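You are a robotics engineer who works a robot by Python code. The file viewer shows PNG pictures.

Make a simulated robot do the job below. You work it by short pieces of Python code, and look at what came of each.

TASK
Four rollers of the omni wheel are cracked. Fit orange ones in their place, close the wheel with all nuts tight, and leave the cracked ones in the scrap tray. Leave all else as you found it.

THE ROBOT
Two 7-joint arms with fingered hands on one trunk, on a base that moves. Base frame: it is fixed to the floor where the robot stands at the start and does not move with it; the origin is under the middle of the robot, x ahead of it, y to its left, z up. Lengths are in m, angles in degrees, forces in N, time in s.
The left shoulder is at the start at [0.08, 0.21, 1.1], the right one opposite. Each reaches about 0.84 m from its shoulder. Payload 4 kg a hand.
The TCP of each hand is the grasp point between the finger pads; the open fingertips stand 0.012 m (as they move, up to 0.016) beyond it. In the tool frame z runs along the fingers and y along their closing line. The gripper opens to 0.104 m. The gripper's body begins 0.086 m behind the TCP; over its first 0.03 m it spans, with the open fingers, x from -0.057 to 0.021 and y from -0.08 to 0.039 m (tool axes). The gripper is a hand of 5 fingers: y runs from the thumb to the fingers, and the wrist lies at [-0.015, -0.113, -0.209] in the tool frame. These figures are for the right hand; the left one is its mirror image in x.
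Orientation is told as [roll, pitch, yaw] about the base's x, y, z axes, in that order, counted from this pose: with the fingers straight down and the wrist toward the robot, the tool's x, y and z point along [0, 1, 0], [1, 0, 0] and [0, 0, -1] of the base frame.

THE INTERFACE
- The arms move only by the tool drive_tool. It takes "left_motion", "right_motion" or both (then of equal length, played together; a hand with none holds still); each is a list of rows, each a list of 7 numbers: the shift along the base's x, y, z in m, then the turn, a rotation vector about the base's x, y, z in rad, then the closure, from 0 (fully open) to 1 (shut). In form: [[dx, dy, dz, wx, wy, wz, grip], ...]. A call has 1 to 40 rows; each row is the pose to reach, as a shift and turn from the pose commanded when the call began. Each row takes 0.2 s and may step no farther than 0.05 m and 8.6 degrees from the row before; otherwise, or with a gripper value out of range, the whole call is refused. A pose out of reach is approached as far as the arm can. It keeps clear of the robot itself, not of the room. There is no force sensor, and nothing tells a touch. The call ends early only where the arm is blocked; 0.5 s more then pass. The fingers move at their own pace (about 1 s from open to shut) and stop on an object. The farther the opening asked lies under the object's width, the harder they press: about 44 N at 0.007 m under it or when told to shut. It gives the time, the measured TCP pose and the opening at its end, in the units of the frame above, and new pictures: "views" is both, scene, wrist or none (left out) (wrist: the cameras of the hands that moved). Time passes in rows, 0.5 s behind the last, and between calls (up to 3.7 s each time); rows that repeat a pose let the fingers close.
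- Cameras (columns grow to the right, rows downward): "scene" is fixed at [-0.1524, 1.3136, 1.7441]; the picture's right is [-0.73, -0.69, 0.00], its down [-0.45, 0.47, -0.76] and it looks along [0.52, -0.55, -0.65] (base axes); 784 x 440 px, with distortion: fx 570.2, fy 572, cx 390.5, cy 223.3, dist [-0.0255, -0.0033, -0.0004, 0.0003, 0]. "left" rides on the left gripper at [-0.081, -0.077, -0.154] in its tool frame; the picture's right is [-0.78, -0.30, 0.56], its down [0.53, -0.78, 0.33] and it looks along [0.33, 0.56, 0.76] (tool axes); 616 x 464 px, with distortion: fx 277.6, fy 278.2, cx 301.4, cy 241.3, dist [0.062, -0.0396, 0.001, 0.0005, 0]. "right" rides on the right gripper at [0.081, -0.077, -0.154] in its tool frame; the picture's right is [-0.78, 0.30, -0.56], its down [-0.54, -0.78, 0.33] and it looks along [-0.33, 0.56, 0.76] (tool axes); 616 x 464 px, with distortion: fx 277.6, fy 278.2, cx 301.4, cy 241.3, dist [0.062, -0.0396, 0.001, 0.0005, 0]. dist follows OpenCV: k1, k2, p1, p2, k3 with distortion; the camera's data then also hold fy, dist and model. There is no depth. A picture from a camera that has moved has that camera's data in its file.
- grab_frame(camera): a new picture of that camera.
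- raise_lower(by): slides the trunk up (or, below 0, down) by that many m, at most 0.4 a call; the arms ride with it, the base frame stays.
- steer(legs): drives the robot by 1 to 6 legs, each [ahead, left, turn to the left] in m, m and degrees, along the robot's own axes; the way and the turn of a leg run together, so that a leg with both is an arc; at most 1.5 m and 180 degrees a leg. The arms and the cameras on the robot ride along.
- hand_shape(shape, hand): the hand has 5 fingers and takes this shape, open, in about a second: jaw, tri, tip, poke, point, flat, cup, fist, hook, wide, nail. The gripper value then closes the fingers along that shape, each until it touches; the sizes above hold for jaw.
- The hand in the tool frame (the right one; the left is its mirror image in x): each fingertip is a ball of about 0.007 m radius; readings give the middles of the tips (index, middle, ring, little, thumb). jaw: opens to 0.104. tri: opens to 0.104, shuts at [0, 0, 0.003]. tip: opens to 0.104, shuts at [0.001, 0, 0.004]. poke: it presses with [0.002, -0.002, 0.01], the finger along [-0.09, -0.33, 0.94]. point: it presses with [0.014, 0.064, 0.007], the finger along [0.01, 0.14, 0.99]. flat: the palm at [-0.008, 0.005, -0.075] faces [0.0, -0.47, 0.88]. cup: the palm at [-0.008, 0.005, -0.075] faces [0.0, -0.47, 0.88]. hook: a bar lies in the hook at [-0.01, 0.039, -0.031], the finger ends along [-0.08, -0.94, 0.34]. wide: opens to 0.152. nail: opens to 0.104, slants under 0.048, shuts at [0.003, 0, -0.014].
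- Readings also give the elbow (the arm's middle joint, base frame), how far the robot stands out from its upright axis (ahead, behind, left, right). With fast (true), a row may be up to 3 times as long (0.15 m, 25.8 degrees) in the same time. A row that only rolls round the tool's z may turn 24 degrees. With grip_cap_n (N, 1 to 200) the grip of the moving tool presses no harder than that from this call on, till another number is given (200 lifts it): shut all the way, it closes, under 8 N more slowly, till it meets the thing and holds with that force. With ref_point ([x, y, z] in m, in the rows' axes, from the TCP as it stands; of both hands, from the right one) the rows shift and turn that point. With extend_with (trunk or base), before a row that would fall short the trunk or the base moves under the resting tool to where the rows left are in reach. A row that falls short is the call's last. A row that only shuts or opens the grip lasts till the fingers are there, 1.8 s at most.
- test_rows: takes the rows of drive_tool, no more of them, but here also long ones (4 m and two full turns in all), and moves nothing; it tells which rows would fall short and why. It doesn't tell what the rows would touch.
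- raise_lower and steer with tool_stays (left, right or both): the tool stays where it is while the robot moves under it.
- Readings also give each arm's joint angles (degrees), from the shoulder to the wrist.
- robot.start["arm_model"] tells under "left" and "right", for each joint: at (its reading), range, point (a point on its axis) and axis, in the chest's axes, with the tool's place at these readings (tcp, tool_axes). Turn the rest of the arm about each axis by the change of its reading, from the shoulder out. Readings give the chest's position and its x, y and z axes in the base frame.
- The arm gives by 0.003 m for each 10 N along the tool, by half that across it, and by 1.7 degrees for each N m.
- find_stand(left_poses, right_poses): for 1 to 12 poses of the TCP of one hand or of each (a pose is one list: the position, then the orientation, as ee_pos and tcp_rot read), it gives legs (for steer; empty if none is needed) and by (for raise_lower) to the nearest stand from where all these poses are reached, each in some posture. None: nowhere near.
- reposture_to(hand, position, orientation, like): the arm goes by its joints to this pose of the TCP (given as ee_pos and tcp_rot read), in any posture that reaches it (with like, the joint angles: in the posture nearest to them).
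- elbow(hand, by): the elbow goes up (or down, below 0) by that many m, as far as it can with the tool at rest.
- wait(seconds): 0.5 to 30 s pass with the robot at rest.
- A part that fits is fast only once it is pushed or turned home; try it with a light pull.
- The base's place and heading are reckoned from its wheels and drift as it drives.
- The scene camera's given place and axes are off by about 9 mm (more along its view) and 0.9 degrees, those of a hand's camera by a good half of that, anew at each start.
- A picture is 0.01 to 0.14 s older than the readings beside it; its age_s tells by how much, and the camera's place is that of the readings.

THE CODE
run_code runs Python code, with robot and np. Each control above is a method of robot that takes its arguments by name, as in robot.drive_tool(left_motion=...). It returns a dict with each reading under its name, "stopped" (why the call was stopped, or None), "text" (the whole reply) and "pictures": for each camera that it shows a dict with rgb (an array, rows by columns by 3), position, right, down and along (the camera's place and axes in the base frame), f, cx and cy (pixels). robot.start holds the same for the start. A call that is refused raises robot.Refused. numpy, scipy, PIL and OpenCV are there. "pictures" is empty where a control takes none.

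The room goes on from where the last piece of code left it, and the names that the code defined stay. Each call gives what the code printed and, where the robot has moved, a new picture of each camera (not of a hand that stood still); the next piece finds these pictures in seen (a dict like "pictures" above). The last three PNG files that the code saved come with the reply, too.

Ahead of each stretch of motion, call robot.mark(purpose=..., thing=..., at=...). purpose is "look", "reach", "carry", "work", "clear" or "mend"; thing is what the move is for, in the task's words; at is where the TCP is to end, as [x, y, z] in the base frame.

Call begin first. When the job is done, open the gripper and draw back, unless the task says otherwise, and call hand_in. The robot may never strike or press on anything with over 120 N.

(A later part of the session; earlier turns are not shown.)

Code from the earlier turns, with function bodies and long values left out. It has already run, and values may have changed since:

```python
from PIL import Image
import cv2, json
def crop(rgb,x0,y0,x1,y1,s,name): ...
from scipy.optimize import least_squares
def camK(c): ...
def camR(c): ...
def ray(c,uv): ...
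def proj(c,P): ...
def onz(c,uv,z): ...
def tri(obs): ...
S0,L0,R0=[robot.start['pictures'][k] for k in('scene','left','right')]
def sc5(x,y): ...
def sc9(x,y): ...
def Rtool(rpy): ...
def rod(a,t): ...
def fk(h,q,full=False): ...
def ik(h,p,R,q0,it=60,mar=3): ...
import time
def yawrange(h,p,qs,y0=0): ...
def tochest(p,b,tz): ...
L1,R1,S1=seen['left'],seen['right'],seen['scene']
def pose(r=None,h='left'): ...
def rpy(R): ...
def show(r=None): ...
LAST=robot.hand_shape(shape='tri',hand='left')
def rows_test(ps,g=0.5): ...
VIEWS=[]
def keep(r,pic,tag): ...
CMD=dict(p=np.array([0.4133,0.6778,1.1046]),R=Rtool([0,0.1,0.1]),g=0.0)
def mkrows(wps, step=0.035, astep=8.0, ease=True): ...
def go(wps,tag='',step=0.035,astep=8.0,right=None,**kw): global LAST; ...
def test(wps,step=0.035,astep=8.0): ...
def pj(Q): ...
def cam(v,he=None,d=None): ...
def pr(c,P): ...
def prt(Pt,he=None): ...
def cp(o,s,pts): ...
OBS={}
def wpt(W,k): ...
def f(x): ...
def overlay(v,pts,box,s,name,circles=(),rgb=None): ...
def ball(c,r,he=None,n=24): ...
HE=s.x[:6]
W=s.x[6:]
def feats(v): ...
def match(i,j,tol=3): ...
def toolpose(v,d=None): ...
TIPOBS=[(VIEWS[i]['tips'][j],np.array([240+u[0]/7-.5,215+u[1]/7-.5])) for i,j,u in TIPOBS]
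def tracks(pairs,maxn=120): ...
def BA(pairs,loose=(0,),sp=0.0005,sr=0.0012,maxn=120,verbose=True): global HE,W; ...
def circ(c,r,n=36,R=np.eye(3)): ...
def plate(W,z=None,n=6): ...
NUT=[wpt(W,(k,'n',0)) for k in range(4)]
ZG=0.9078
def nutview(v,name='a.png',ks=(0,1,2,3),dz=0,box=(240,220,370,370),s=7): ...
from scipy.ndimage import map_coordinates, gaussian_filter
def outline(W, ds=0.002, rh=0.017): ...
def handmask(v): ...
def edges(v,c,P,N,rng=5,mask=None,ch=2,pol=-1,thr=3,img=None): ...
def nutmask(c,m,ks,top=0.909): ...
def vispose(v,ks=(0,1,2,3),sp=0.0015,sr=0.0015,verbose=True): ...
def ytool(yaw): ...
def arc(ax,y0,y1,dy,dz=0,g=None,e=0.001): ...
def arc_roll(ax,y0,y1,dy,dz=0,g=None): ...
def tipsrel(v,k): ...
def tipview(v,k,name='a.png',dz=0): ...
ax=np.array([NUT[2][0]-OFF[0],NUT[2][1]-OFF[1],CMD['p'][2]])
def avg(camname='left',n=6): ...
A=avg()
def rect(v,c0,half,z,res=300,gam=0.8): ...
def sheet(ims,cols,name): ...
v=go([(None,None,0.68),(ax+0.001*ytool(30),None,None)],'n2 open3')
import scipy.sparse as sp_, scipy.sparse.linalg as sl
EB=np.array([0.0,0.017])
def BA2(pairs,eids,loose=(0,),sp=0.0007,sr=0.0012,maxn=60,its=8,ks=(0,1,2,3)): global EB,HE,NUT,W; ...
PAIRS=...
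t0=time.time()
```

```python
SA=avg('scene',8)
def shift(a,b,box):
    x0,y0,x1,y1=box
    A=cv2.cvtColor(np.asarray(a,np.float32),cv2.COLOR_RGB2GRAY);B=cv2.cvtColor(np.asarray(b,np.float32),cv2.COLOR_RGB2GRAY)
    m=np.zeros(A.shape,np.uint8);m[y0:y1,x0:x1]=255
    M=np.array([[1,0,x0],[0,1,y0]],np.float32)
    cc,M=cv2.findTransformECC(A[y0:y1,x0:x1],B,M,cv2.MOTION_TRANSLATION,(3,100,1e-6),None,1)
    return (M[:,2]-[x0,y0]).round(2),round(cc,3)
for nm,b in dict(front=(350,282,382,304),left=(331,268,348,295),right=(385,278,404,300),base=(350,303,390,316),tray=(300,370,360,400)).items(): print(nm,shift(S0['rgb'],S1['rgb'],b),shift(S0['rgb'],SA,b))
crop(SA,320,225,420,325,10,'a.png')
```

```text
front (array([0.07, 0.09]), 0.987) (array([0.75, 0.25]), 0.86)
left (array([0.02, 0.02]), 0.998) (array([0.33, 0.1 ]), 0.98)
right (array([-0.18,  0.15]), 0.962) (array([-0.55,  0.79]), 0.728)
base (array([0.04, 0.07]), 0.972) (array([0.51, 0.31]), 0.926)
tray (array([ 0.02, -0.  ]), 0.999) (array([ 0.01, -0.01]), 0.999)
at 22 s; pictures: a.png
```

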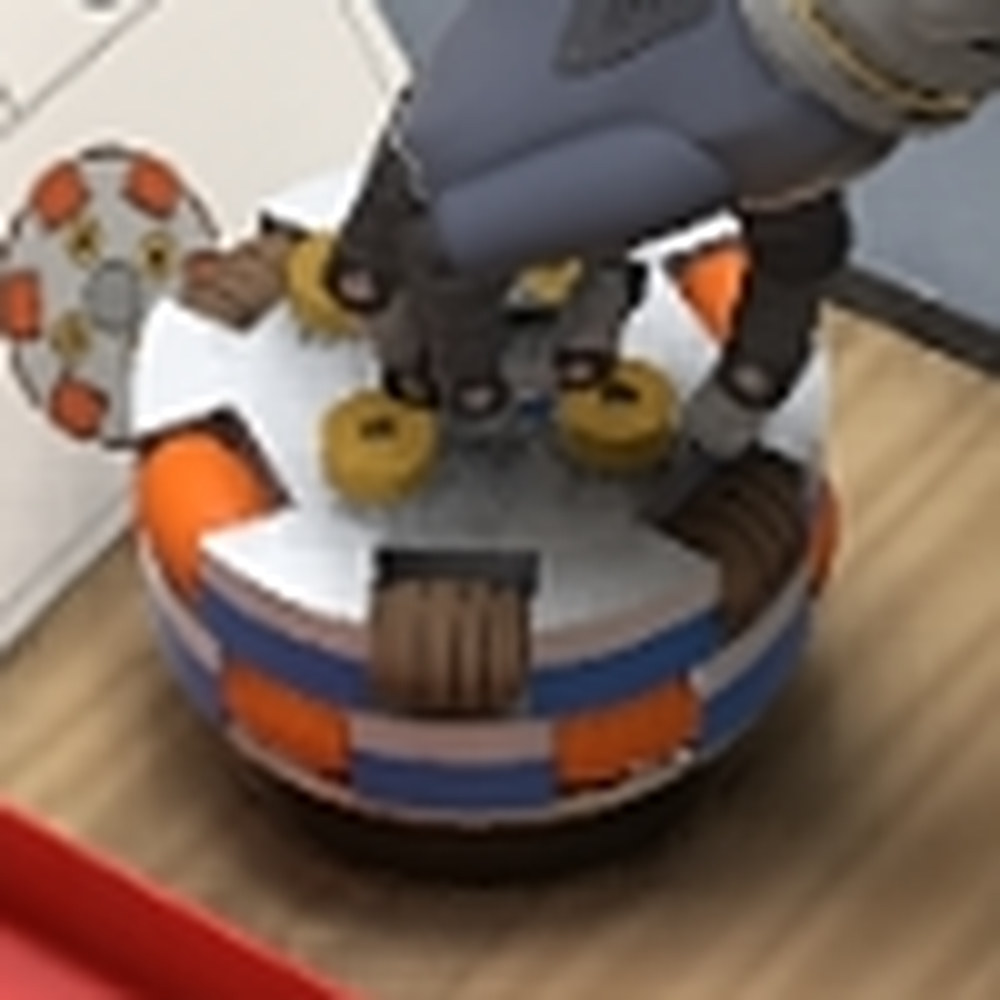

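```python
def outline_(): return outline(W,rh=EB[1])
def vispose(v,ks=(0,1,2,3),sp=0.003,sr=np.array([0.0015,0.0015,0.02]),verbose=True,d0=None):
    # hand pose in the wheel's frame (the wheel may slide a little)
    P,N=outline_();d=np.zeros(6) if d0 is None else d0
    for rng in(8,4,2.5,2):
        c=cam(v,d=d);ok,e,n=edges(v,c,P,N,rng,nutmask(c,handmask(v),ks))
        def f(d):
            r=(np.sum((pr(cam(v,d=d),P[ok])-e[ok])*n[ok],1)+EB[0])/0.5
            return np.r_[np.sign(r)*np.sqrt(np.log1p(r*r))*0.6,d[:2]/sp,d[2]/0.001,d[3:]/sr]
        d=least_squares(f,d,x_scale=1e-3).x
    r=np.sum((pr(cam(v,d=d),P[ok])-e[ok])*n[ok],1)+EB[0]
    v['d']=d;v['edge']=(ok,e,n);v['ks']=ks
    if verbose: print(v['tag'],'n',ok.sum(),'med px',np.median(abs(r)).round(2),'d mm',(d[:3]*1000).round(1),np.degrees(d[3:]).round(2),'TCP',toolpose(v)[0],rpy(toolpose(v)[1]).round(2))
    return toolpose(v)
v=VIEWS[-1];p,R=vispose(v);tipsrel(v,2)
tgt=np.array([NUT[2][0],NUT[2][1],0.9100])
corr=tgt-p;print(corr)
v=go([(CMD['p']+corr,None,None),(None,None,None),(None,None,0.84)],'n2 close84',grip_cap_n=15)
vispose(v); tipsrel(v,2); tipview(v,2); print(CMD['p'],toolpose(v)[0]-CMD['p'])
```

```text
n2 open3 n 199 med px 0.1 d mm [1.  0.6 0.3] [ 0.03 -0.01 -0.76] TCP [0.4536 0.7036 0.9108] [-0.17 -0.28 29.05]
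nut in tool [ 2.3 -2.6  0.5] tips [[-9.1, 23.3, 3.8], [7.7, 22.6, 4.5], [-0.3, -24.7, 3.5]] radial [28.3 25.8 22.3]
[-0.0034  0.0007 -0.0008]
t 23.7 pos [0.4481, 0.7038, 0.9078] rot [-0.2, 0.2, 30.2] w 0.0155 q [103.9, 102.5, -94.2, 110.9, 74.5, -53.2, 46.1] elb [0.0507, 0.7084, 1.1639] stop None
   rows 3 err mm [-1.9721 -1.5661  1.3081] deg [-0.27  0.07  0.2 ]
n2 close84 n 211 med px 0.08 d mm [-0.   0.6  0.2] [ 0.03 -0.   -0.51] TCP [0.4486 0.7045 0.9084] [-0.2   0.18 29.59]
nut in tool [-1.   1.3 -1.9] tips [[-8.3, 11.8, 3.2], [8.7, 12.1, 3.3], [-0.8, -13.1, 2.3]] radial [12.7 14.5 14.4]
[0.4501 0.7054 0.9065] [-0.0015 -0.0009  0.0019]
at 24 s; pictures: scene, left, a.png
```

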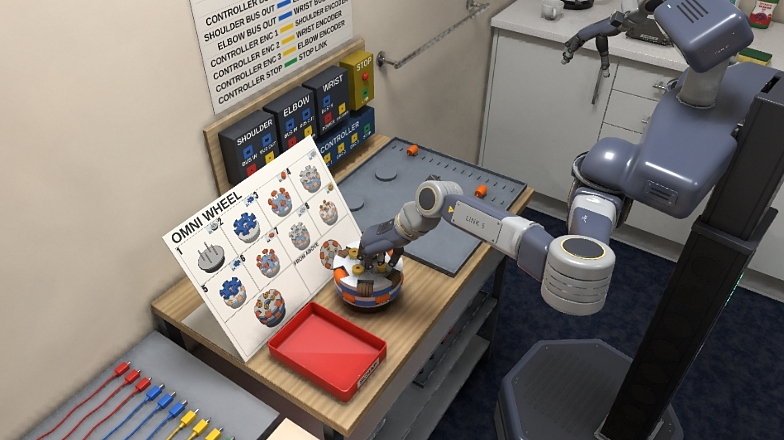

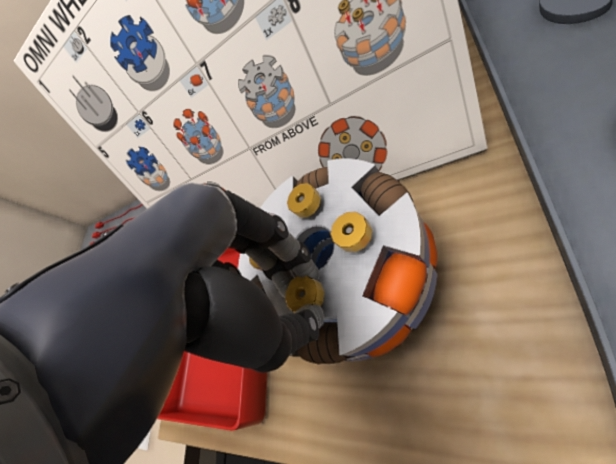

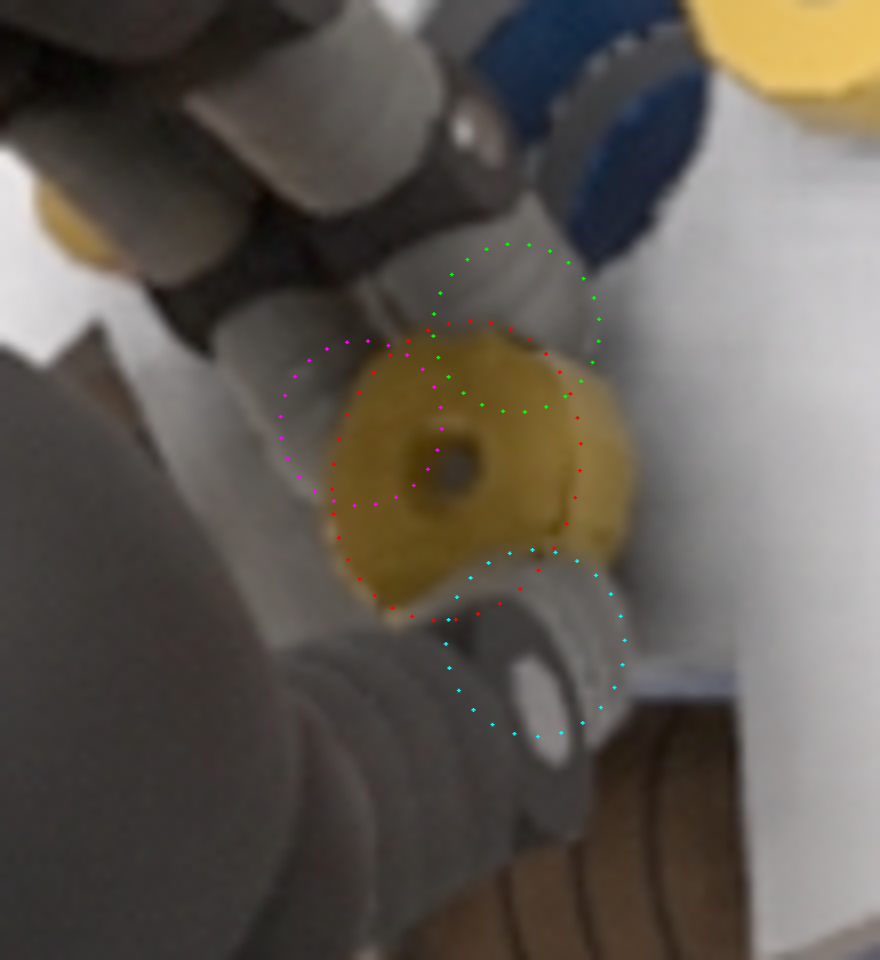

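```python
robot.mark(purpose='work',thing='unscrew first nut',at=[float(NUT[2][0]),float(NUT[2][1]),0.909])
OFF=np.array([-0.0016,-0.0002,0.002])
ax=np.array([NUT[2][0]-OFF[0],NUT[2][1]-OFF[1],CMD['p'][2]])
wps=arc(ax,30,135,10.5,dz=0.0005,e=0.0005); test(wps)
v=go(wps,'n2 turn3'); v['rgb']=avg().round().astype(np.uint8)
vispose(v); tipsrel(v,2); tipview(v,2); print(CMD['p'],toolpose(v)[0]-CMD['p'])
sheet([rect(v,NUT[k],0.02,NUT[2][2],400) for k in(2,1,0)],3,'b.png')
```

```text
every row is in reach
left fingertips at the last pose, as now bent (base frame): [[0.448, 0.718, 0.906], [0.436, 0.706, 0.906], [0.438, 0.681, 0.97], [0.431, 0.672, 0.975], [0.461, 0.695, 0.907]]
t 26.3 pos [0.4512, 0.7032, 0.9088] rot [0.0, -0.1, 135.3] w 0.0115 q [66.7, 99.8, -97.5, 83.4, 81.5, -115.9, 147.3] elb [0.2362, 0.7113, 1.1545] stop None
   rows 10 err mm [-1.0258 -0.9435  1.8081] deg [0.07 0.07 0.3 ]
n2 turn3 n 273 med px 0.09 d mm [1.1 0.4 0.3] [-0.02 -0.01 -0.88] TCP [0.4518 0.7039 0.9091] [  0.05  -0.12 134.38]
nut in tool [ 0.8  1.4 -1.2] tips [[-9.2, 12.9, 5.0], [8.5, 12.8, 4.5], [0.3, -15.3, 3.2]] radial [15.2 13.7 16.7]
[0.4522 0.7041 0.907 ] [-0.0004 -0.0003  0.0021]
at 26 s; pictures: scene, left, a.png, b.png
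```

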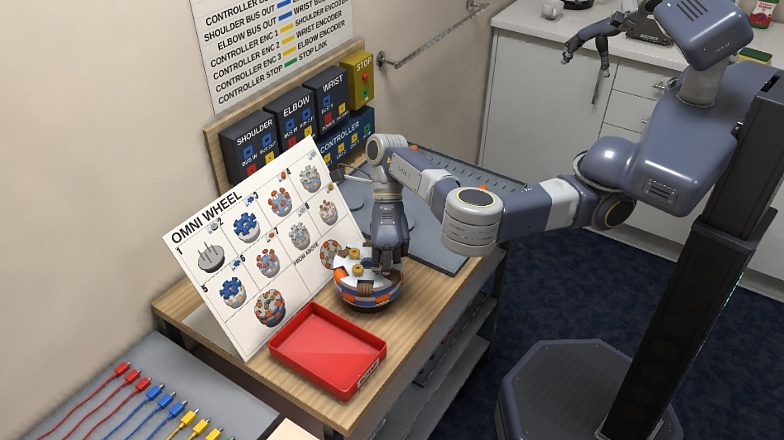

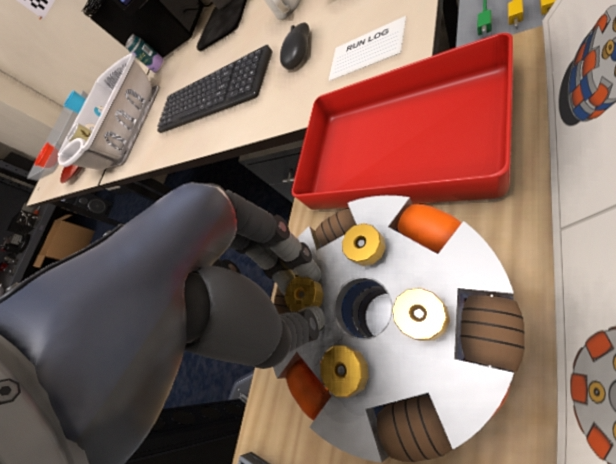

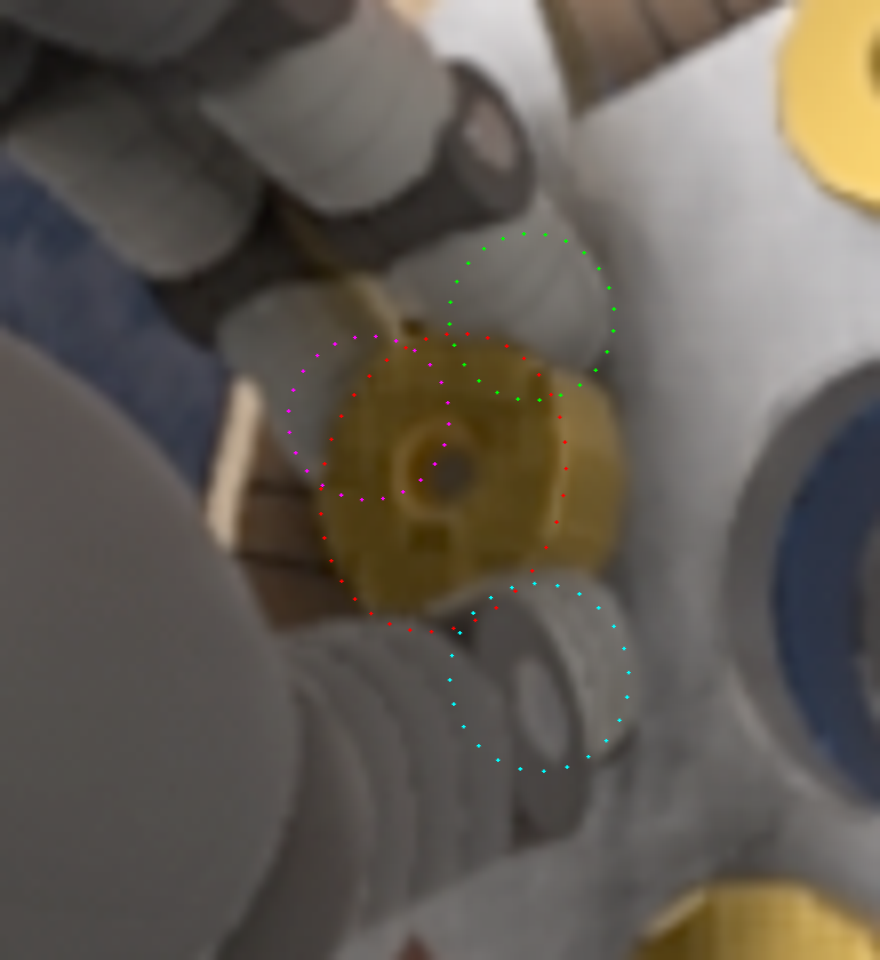

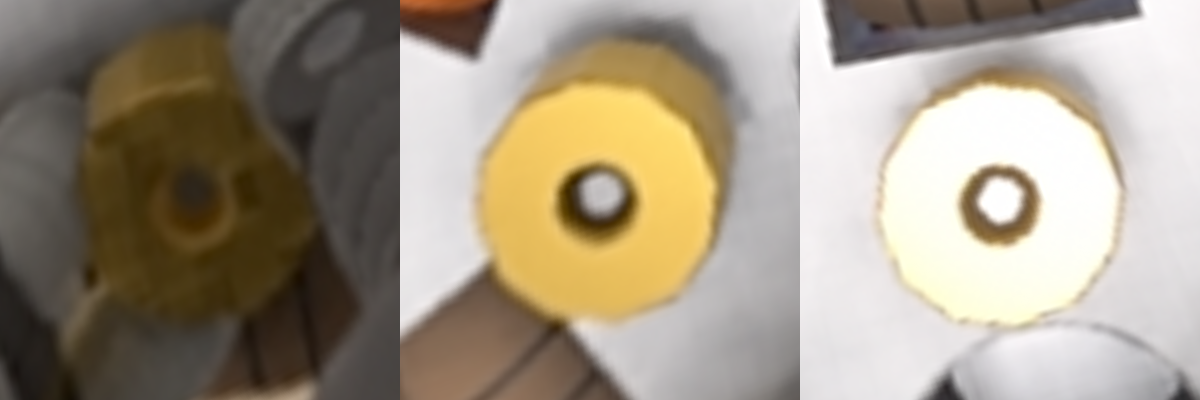

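```python
GO=0.65; GC=0.84
ax=ax+[0,0,0.002]
wps=[(None,None,GO)]+arc(ax,135,-90,17.5,e=0.0005); test(wps)
v=go(wps,'n2 back1'); v['rgb']=avg().round().astype(np.uint8)
vispose(v); tipsrel(v,2); tipview(v,2); print(CMD['p'],toolpose(v)[0]-CMD['p'])
sheet([rect(v,NUT[2],0.02,NUT[2][2],400),rect(VIEWS[5],NUT[2],0.02,NUT[2][2],400),rect(v,NUT[1],0.02,NUT[2][2],400)],3,'b.png')
```

```text
left hand would fall short: row 12, 13, 14 (row 12: the arm would meet the robot's body; short by 0.0 m and 167.0 degrees; another posture of the arm reaches the last pose; with extend_with the robot looks for a place from which the rows are in reach)
left fingertips at the last pose, as now bent (base frame): [[0.442, 0.692, 0.906], [0.46, 0.692, 0.906], [0.476, 0.712, 0.967], [0.487, 0.713, 0.974], [0.451, 0.72, 0.907]]
t 30.5 pos [0.4505, 0.7047, 0.91] rot [-0.1, -0.2, -90.2] w 0.0355 q [78.5, 88.1, -81.6, 57.8, 120.1, -107.7, -103.6] elb [0.1818, 0.7288, 1.086] stop None
   rows 14 err mm [-1.3723 -0.297   1.5081] deg [-0.2  0.1 -0.2]
n2 back1 n 195 med px 0.07 d mm [-0.   1.6  0.3] [ 0.   -0.03 -0.44] TCP [0.4503 0.7058 0.9108] [ -0.04  -0.24 -90.65]
nut in tool [0.  1.5 0.5] tips [[-9.3, 25.7, 3.7], [9.2, 25.2, 4.7], [0.3, -27.4, 2.4]] radial [25.9 25.4 28.9]
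[0.4519 0.705  0.9085] [-0.0016  0.0008  0.0023]
at 31 s; pictures: scene, left, a.png, b.png
```

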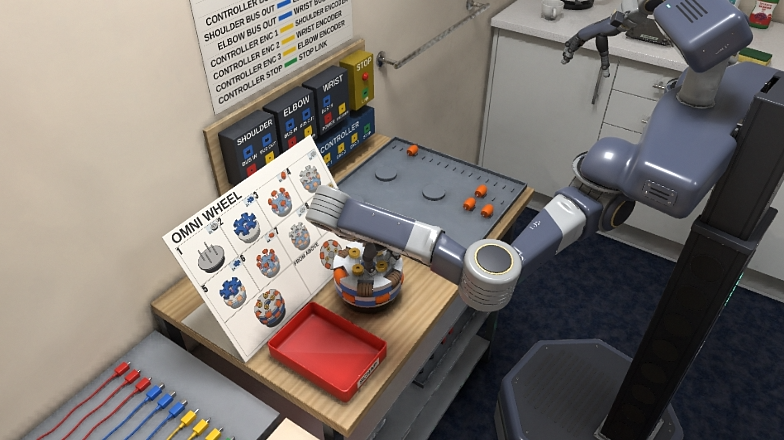

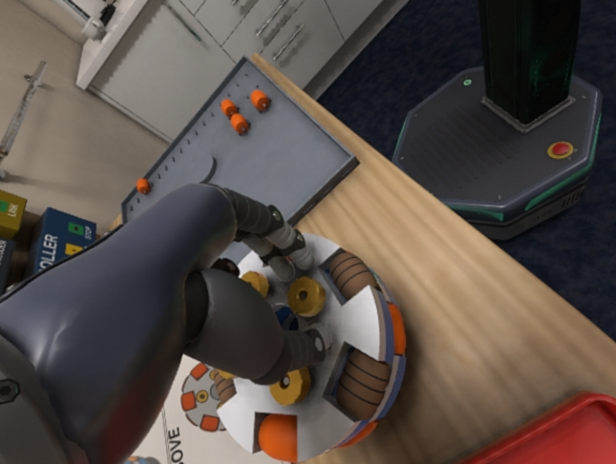

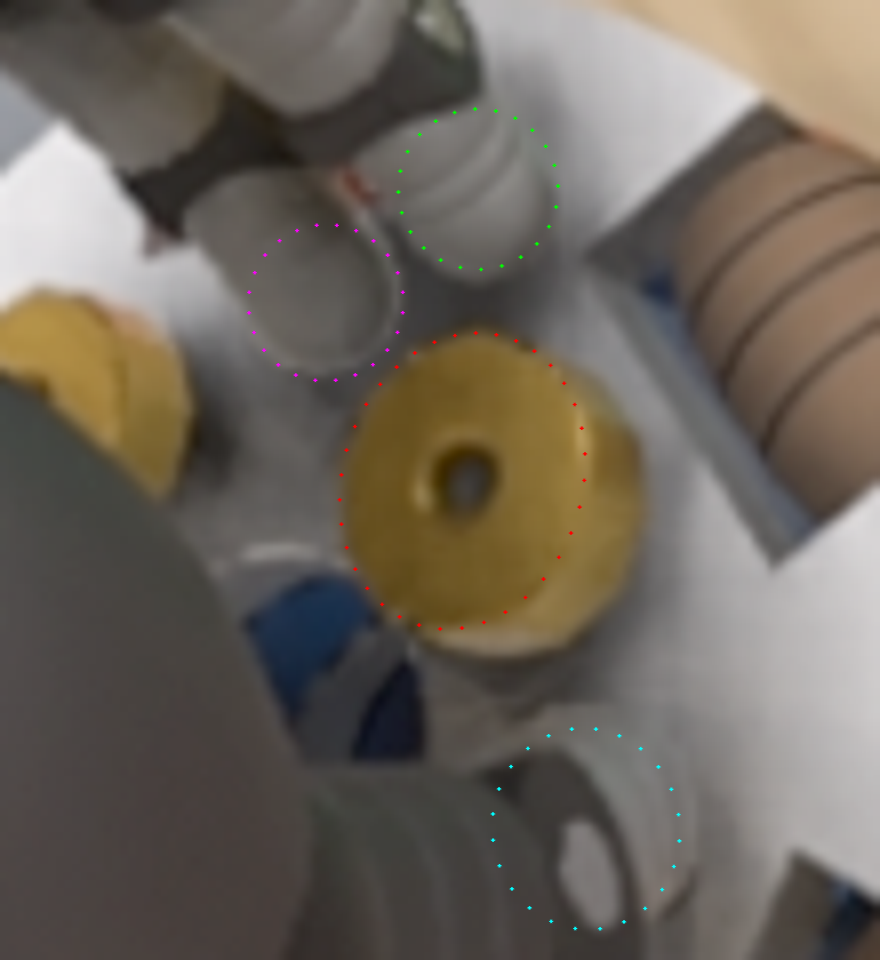

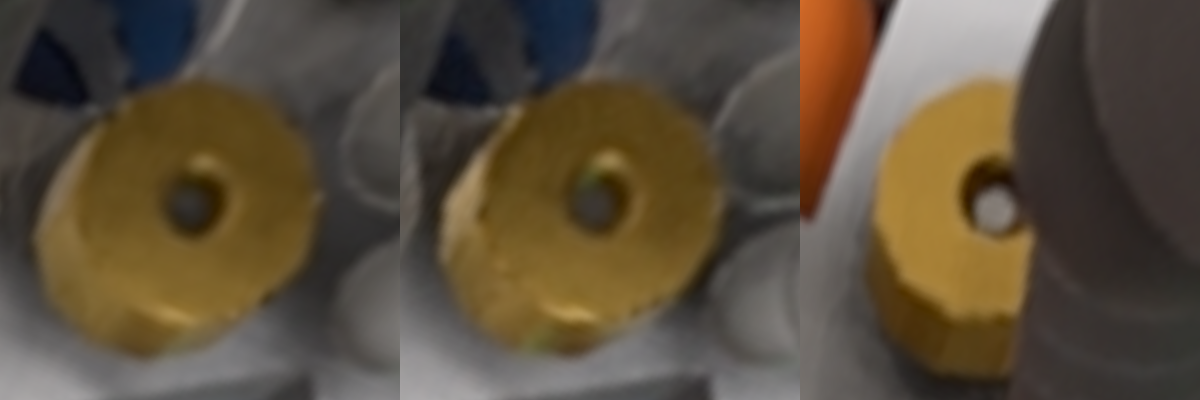

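```python
def prism(c0,r,h,ph):
    a=ph+np.arange(12)*np.pi/6;top=np.c_[c0[0]+r*np.cos(a),c0[1]+r*np.sin(a),np.full(12,c0[2])];return np.vstack([top,top-[0,0,h]])
def hulld(U,q):
    h=cv2.convexHull(U.astype(np.float32),returnPoints=False).ravel();V=U[h];E=np.roll(V,-1,0)-V;n=np.c_[E[:,1],-E[:,0]];n/=np.linalg.norm(n,axis=1)[:,None]
    n*=np.sign(np.sum(n*(V-V.mean(0)),1))[:,None];return np.max(q@n.T-np.sum(n*V,1),1)
def yellow(v):
    a=np.asarray(v['rgb'],float);return (0.5*a[...,0]+0.5*a[...,1]-a[...,2])
def contour_pts(img,u0,rmin,rmax,n=90):
    out=[];g=gaussian_filter(img,0.5)
    for t in np.linspace(0,2*np.pi,n,endpoint=False):
        s=np.arange(rmin,rmax,.2);q=u0+s[:,None]*[np.cos(t),np.sin(t)];p=map_coordinates(g,[q[:,1],q[:,0]],order=3,mode='nearest');d=-np.gradient(p,.2);k=np.argmax(d)
        if d[k]>5 and 0<k<len(s)-1: out.append(q[k])
    return np.array(out)
NR,NH=0.0124,0.0105
def nutfit(v,k,free='z',dz0=0,name=None,c0=None,c=None):
    c=c or cam(v);c0=NUT[k]+[0,0,dz0] if c0 is None else np.array(c0);U=pr(c,prism(c0,NR,NH,0));u0=U.mean(0);rr=np.linalg.norm(U-u0,axis=1).max()
    q=contour_pts(yellow(v),u0,rr*0.6,rr*1.3);best=None
    def par(x): return (c0+[x[2],x[3],x[0]],NR+x[4],NH+x[5],x[1])
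    sd=np.array([0.01 if 'z' in free else 1e-5,10,*([0.01]*2 if 'xy' in free else [1e-5]*2),*([0.002]*2 if 's' in free else [1e-5]*2)])
    for ph in np.radians([0,10,20]):
        s=least_squares(lambda x:np.r_[hulld(pr(c,prism(*par(x))),q)/0.3,x/sd*3],[0,ph,0,0,0,0],loss='cauchy',x_scale=[1e-3,.1,1e-3,1e-3,1e-3,1e-3])
        if best is None or s.cost<best.cost: best=s
    x=best.x;print(v['tag'],'nut',k,'dz %.2f'%((x[0]+dz0)*1000),'phase %.1f'%(np.degrees(x[1])%30),'dxy',(x[2:4]*1000).round(2),'dr,dh',(x[4:]*1000).round(2),'med',(np.median(abs(best.fun[:-6]))*.3).round(2),len(q))
    if name: overlay(v,[q,pr(c,prism(*par(x)))],(int(u0[0]-35),int(u0[1]-35),int(u0[0]+35),int(u0[1]+35)),10,name)
    return par(x)
for i in(3,4,5,8,10,14,17):
    vispose(VIEWS[i],verbose=False); nutfit(VIEWS[i],2,'zs',name='a.png' if i==17 else 'b.png' if i==5 else None)
for i,k in((3,3),(13,3),(14,3),(15,3),(14,0),(16,1),(16,0)):
    vispose(VIEWS[i],verbose=False); nutfit(VIEWS[i],k,'zs')
```

```text
a2 nut 2 dz 0.29 phase 10.5 dxy [0. 0.] dr,dh [  0.05 -10.58] med 0.09 82
a3 nut 2 dz 0.33 phase 11.2 dxy [0. 0.] dr,dh [-0.07 -1.38] med 0.16 90
n2 open nut 2 dz -0.10 phase 10.1 dxy [0. 0.] dr,dh [ 0.2  -2.17] med 0.2 90
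n2 reopen nut 2 dz 0.27 phase 24.9 dxy [0. 0.] dr,dh [-0.06 -1.3 ] med 0.3 90
n2 up3 nut 2 dz 0.23 phase 27.7 dxy [0. 0.] dr,dh [ 0.04 -1.49] med 0.26 90
n2 open3 nut 2 dz 1.15 phase 23.9 dxy [-0.  0.] dr,dh [-0.2  -0.92] med 0.26 90
n2 back1 nut 2 dz -0.27 phase 24.8 dxy [0. 0.] dr,dh [-0.12 -0.96] med 0.21 90
a2 nut 3 dz 0.52 phase 8.4 dxy [0. 0.] dr,dh [-0.75  0.05] med 0.18 90
n2 turn2 nut 3 dz 1.40 phase 9.6 dxy [-0.  0.] dr,dh [-1.06  2.01] med 0.36 90
n2 open3 nut 3 dz 0.90 phase 27.0 dxy [-0.  0.] dr,dh [-0.75  0.97] med 0.53 90
n2 close84 nut 3 dz 0.66 phase 20.5 dxy [-0.  0.] dr,dh [-0.65  0.54] med 0.55 90
n2 open3 nut 0 dz 0.33 phase 7.0 dxy [-0.  0.] dr,dh [-0.45 -0.17] med 0.18 90
n2 turn3 nut 1 dz 0.87 phase 7.2 dxy [0. 0.] dr,dh [-0.34  0.02] med 0.23 89
n2 turn3 nut 0 dz 1.56 phase 9.9 dxy [-0. -0.] dr,dh [ 0.25 -6.41] med 0.17 90
at 31 s; pictures: b.png, a.png
```

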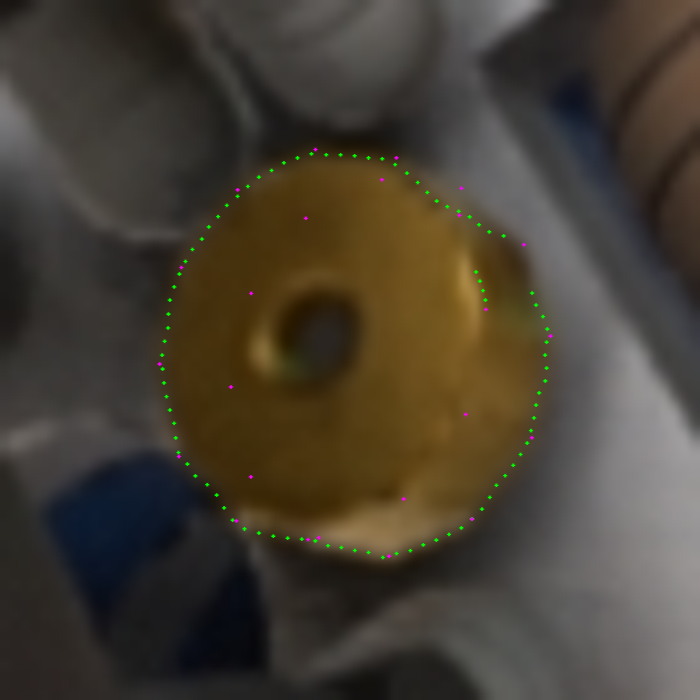

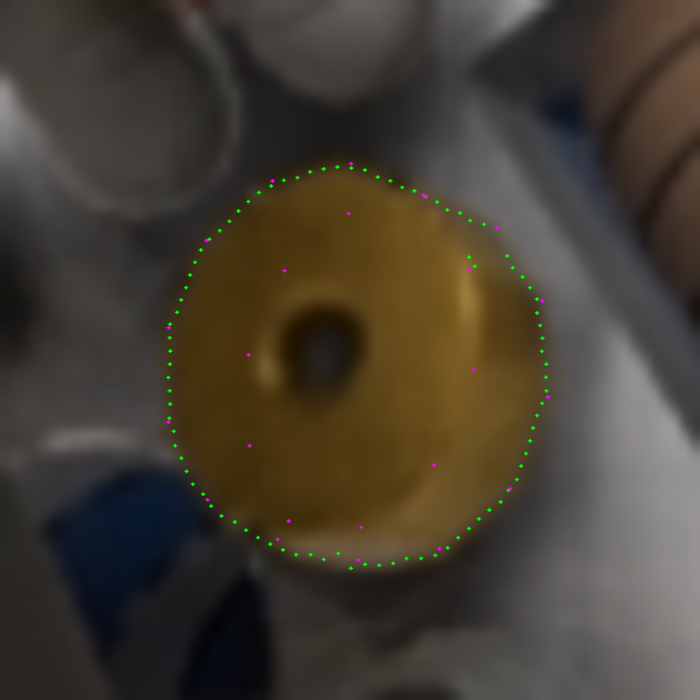

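```python
v=go([(None,None,0.84)],'n2 c6',grip_cap_n=6); v['rgb']=avg().round().astype(np.uint8)
vispose(v); tipsrel(v,2); tipview(v,2,'a.png'); print(CMD['p'],toolpose(v)[0]-CMD['p']); nutfit(v,2)
v=go(arc(ax,-90,-75,7.5,e=0.0005),'n2 c6 15'); v['rgb']=avg().round().astype(np.uint8)
vispose(v); tipsrel(v,2); tipview(v,2,'b.png'); print(CMD['p'],toolpose(v)[0]-CMD['p']); nutfit(v,2)
sheet([rect(u,NUT[2],0.02,NUT[2][2],400,0.6) for u in VIEWS[-3:]],3,'c.png')
```

```text
t 31.8 pos [0.4507, 0.7041, 0.9096] rot [-0.2, -0.1, -90.1] w 0.0197 q [78.4, 88.1, -81.6, 57.8, 120.0, -107.6, -103.5] elb [0.1818, 0.7288, 1.086] stop None
   rows 1 err mm [-1.1723 -0.897   1.1081] deg [-0.1  0.2 -0.1]
n2 c6 n 191 med px 0.06 d mm [-0.   1.6  0.3] [-0.   -0.02 -0.44] TCP [0.4511 0.7058 0.9098] [ -0.13  -0.13 -90.51]
nut in tool [-0.8  1.5 -0.5] tips [[-7.7, 16.5, 4.0], [9.0, 14.3, 3.2], [0.4, -19.1, 3.7]] radial [16.5 16.2 20.6]
[0.4519 0.705  0.9085] [-0.0008  0.0008  0.0013]
n2 c6 nut 2 dz -0.26 phase 25.2 dxy [0. 0.] dr,dh [-0. -0.] med 0.6 90
t 32.7 pos [0.4504, 0.7042, 0.9097] rot [-0.1, 0.1, -75.3] w 0.019 q [84.2, 87.1, -80.7, 64.3, 120.5, -99.2, -90.4] elb [0.1492, 0.7309, 1.0801] stop None
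   rows 2 err mm [-1.3429 -0.78    1.2081] deg [ 0.07  0.12 -0.3 ]
n2 c6 15 n 205 med px 0.08 d mm [-0.4  1.6 -0.1] [-0.   -0.01 -0.42] TCP [0.4504 0.7056 0.91  ] [ -0.03   0.14 -75.69]
nut in tool [-0.5  1.2 -0.3] tips [[-7.7, 16.5, 4.0], [9.0, 14.3, 3.2], [0.7, -17.9, 3.2]] radial [16.9 16.1 19.2]
[0.4517 0.705  0.9085] [-0.0013  0.0006  0.0016]
n2 c6 15 nut 2 dz 0.30 phase 9.3 dxy [0. 0.] dr,dh [-0. -0.] med 0.6 90
at 33 s; pictures: scene, left, a.png, b.png, c.png
```

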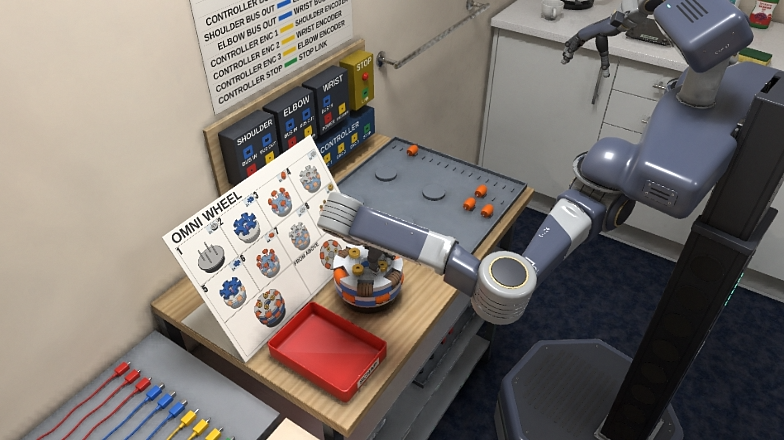

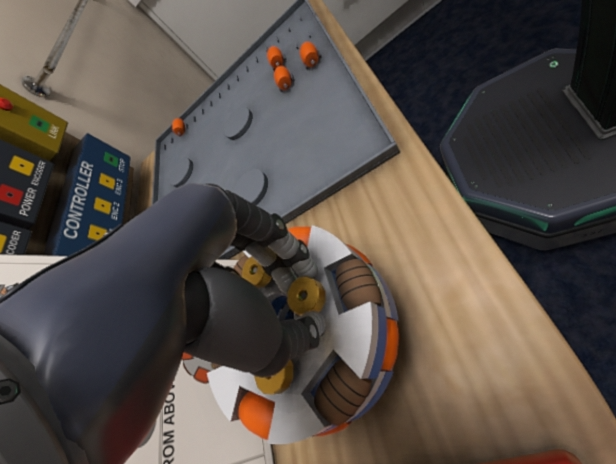

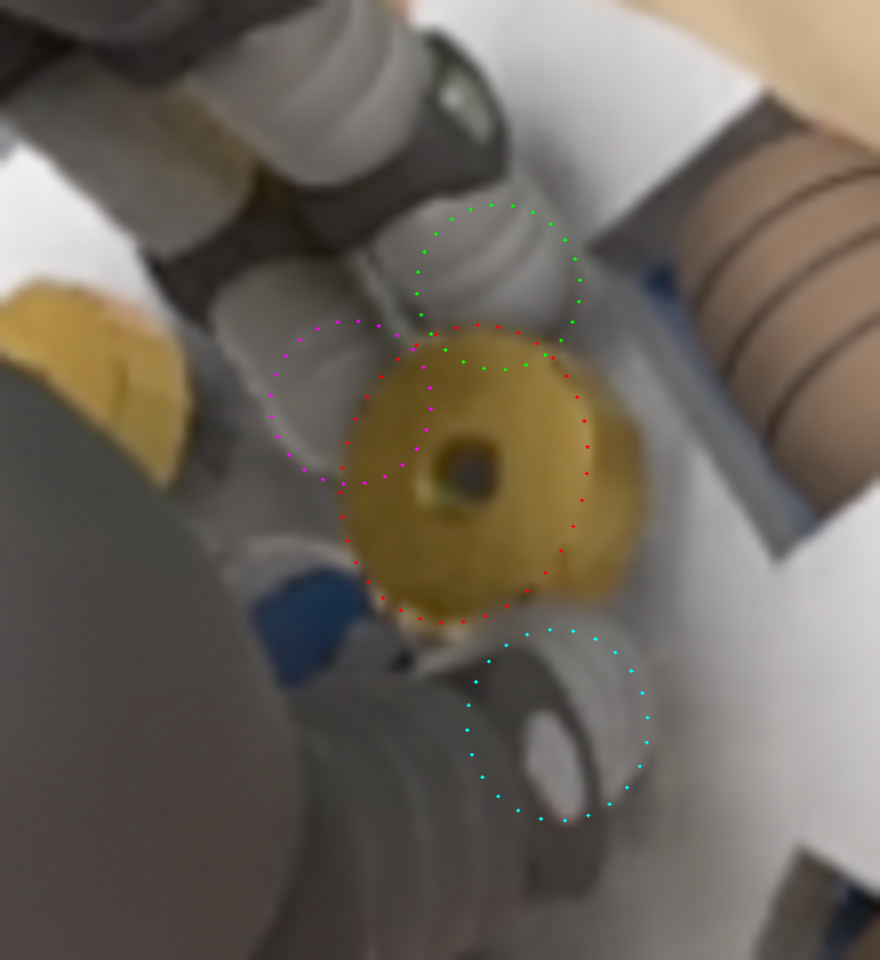

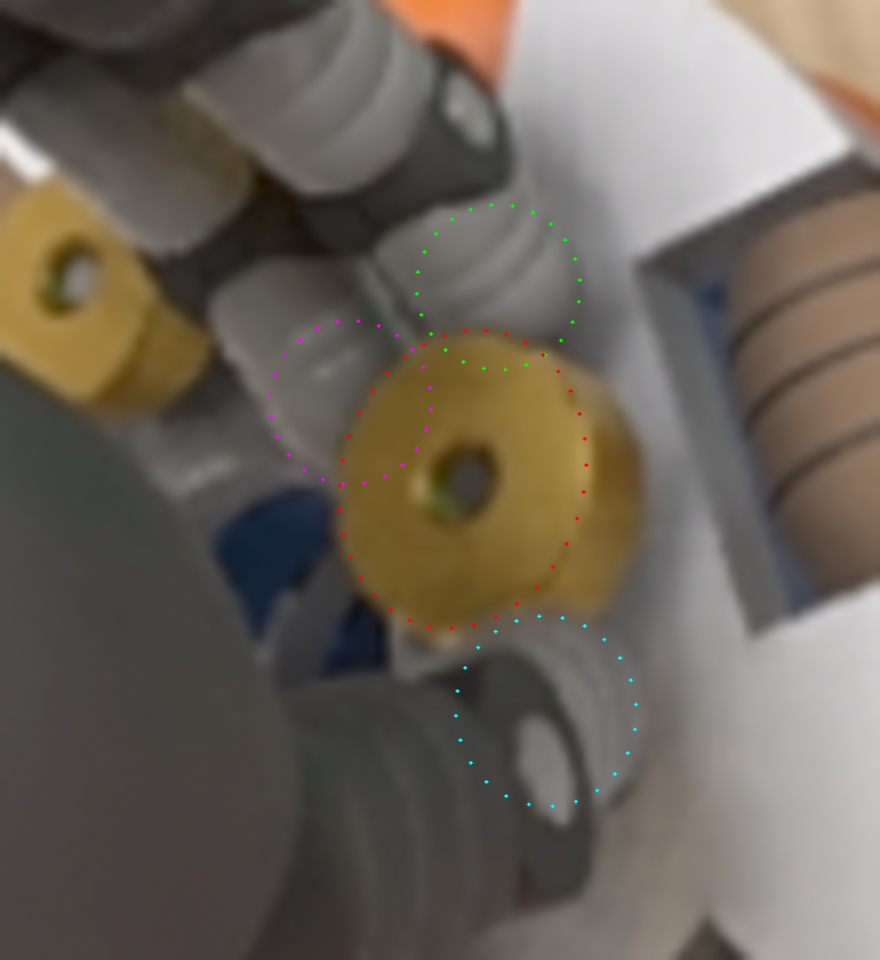

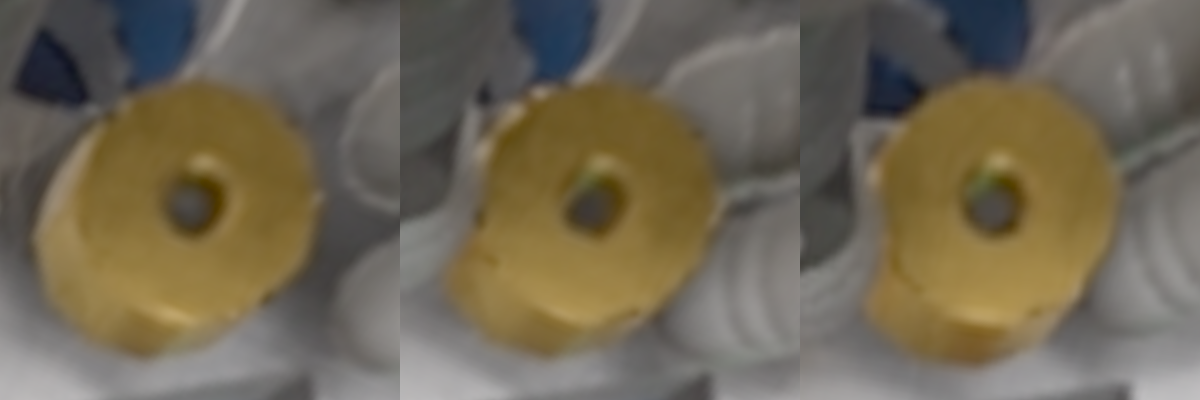

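```python
v=go(arc(ax,-75,135,14,dz=0.0003,e=0.0005),'n2 s2'); v['rgb']=avg().round().astype(np.uint8)
vispose(v); tipsrel(v,2); tipview(v,2,'a.png'); print(CMD['p'],toolpose(v)[0]-CMD['p']); nutfit(v,2,name='b.png'); nutfit(VIEWS[16],2)
sheet([rect(u,NUT[2],0.02,NUT[2][2],500,0.5) for u in (VIEWS[16],v)],2,'c.png')
```

```text
t 36.2 pos [0.451, 0.703, 0.9102] rot [-0.4, -0.4, 134.9] w 0.0191 q [66.8, 100.7, -97.7, 83.7, 81.8, -115.7, 147.1] elb [0.2369, 0.7082, 1.1577] stop None
   rows 15 err mm [-1.2258 -1.1435  1.4081] deg [ 0.57 -0.   -0.1 ]
n2 s2 n 267 med px 0.09 d mm [1.2 1.4 0.5] [-0.02 -0.02 -0.61] TCP [0.4517 0.7048 0.911 ] [ -0.37  -0.35 134.27]
nut in tool [1.4 0.7 0.7] tips [[-8.7, 14.6, 4.7], [9.9, 16.1, 4.0], [0.0, -17.5, 2.2]] radial [17.2 17.6 18.2]
[0.4522 0.7041 0.9088] [-0.0005  0.0006  0.0022]
n2 s2 nut 2 dz 1.54 phase 29.4 dxy [-0.  0.] dr,dh [-0. -0.] med 0.62 75
n2 turn3 nut 2 dz 0.45 phase 4.5 dxy [-0. -0.] dr,dh [-0. -0.] med 0.6 74
at 36 s; pictures: scene, left, a.png, b.png, c.png
```

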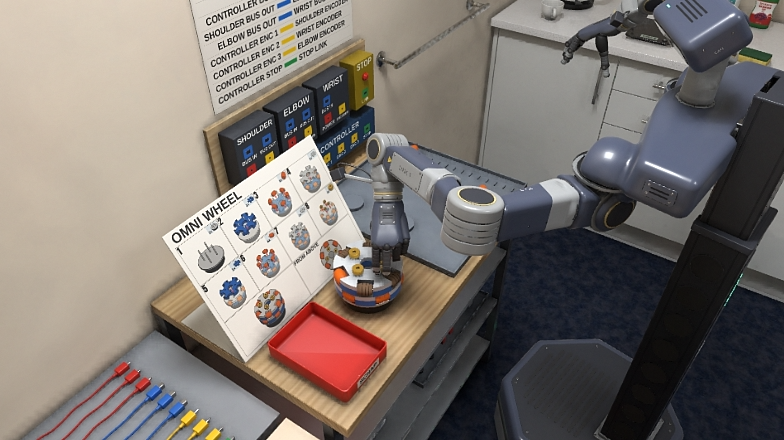

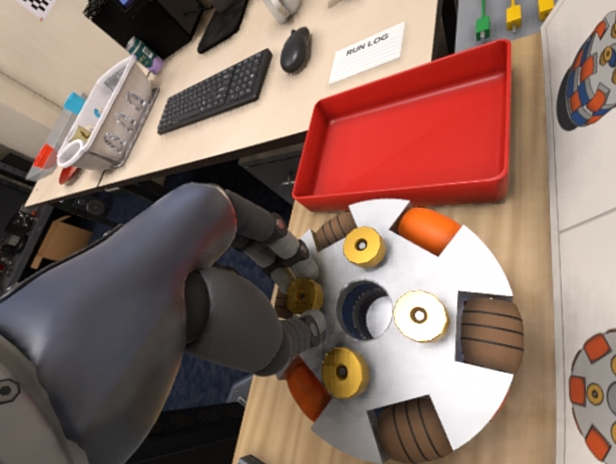

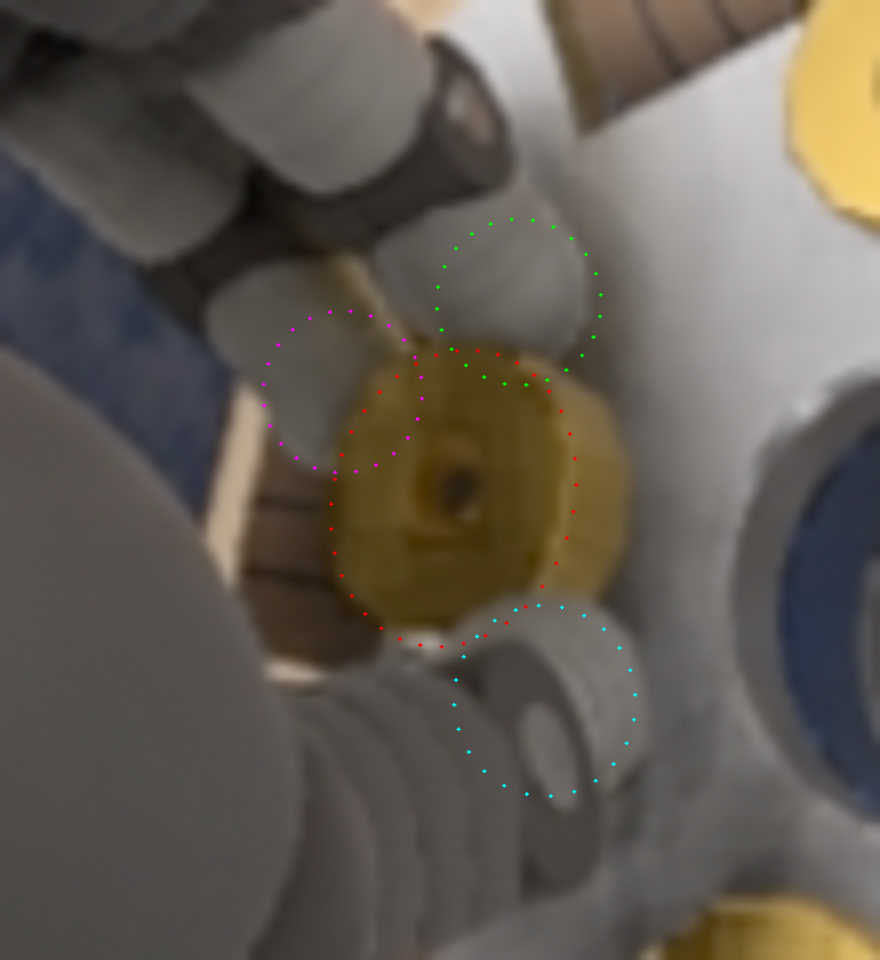

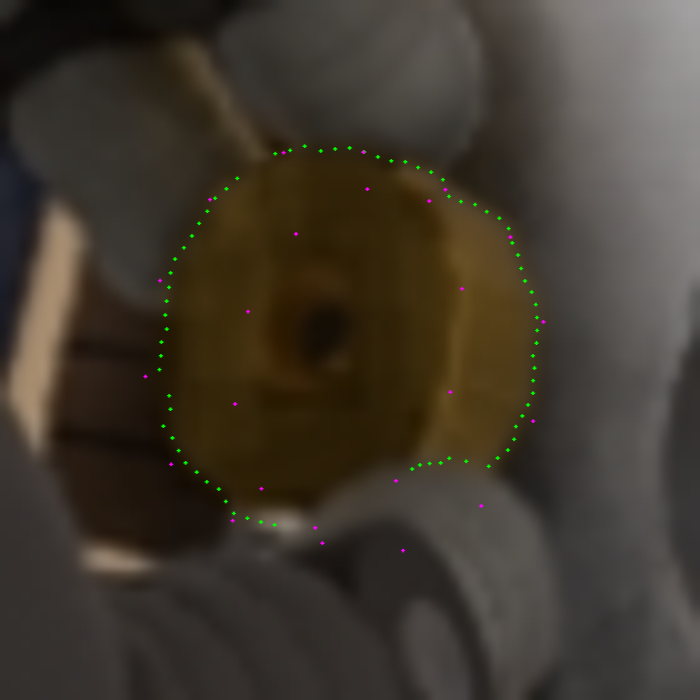

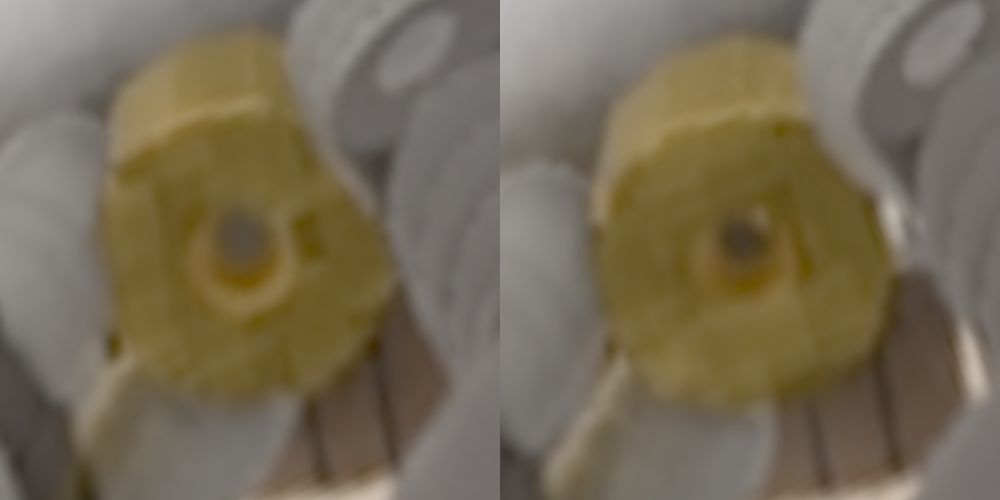

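```python
v=go([(CMD['p']+[0,0,0.003],None,None)],'n2 pull'); v['rgb']=avg().round().astype(np.uint8)
vispose(v); tipsrel(v,2); tipview(v,2,'a.png'); print(CMD['p'],toolpose(v)[0]-CMD['p']); nutfit(v,2,dz0=0.002)
sheet([rect(u,NUT[2],0.02,NUT[2][2],500,0.5) for u in VIEWS[-2:]],2,'c.png')
```

```text
t 36.9 pos [0.4511, 0.7034, 0.9127] rot [0.0, -0.1, 134.9] w 0.0191 q [66.8, 101.0, -98.3, 83.6, 82.5, -115.1, 146.8] elb [0.2351, 0.7085, 1.1617] stop None
   rows 1 err mm [-1.1258 -0.7435  0.9081] deg [ 0.07  0.07 -0.1 ]
n2 pull n 272 med px 0.09 d mm [ 1.4  1.6 -0.7] [-0.02 -0.02 -0.46] TCP [0.4517 0.7049 0.9119] [  0.08  -0.15 134.39]
nut in tool [1.4 0.6 1.6] tips [[-8.7, 14.6, 4.7], [9.9, 16.1, 4.0], [0.0, -17.5, 2.2]] radial [17.3 17.7 18.1]
[0.4522 0.7041 0.9118] [-0.0006  0.0007  0.0001]
n2 pull nut 2 dz 1.63 phase 24.5 dxy [-0.  0.] dr,dh [-0. -0.] med 0.65 80
at 37 s; pictures: scene, a.png, c.png
```

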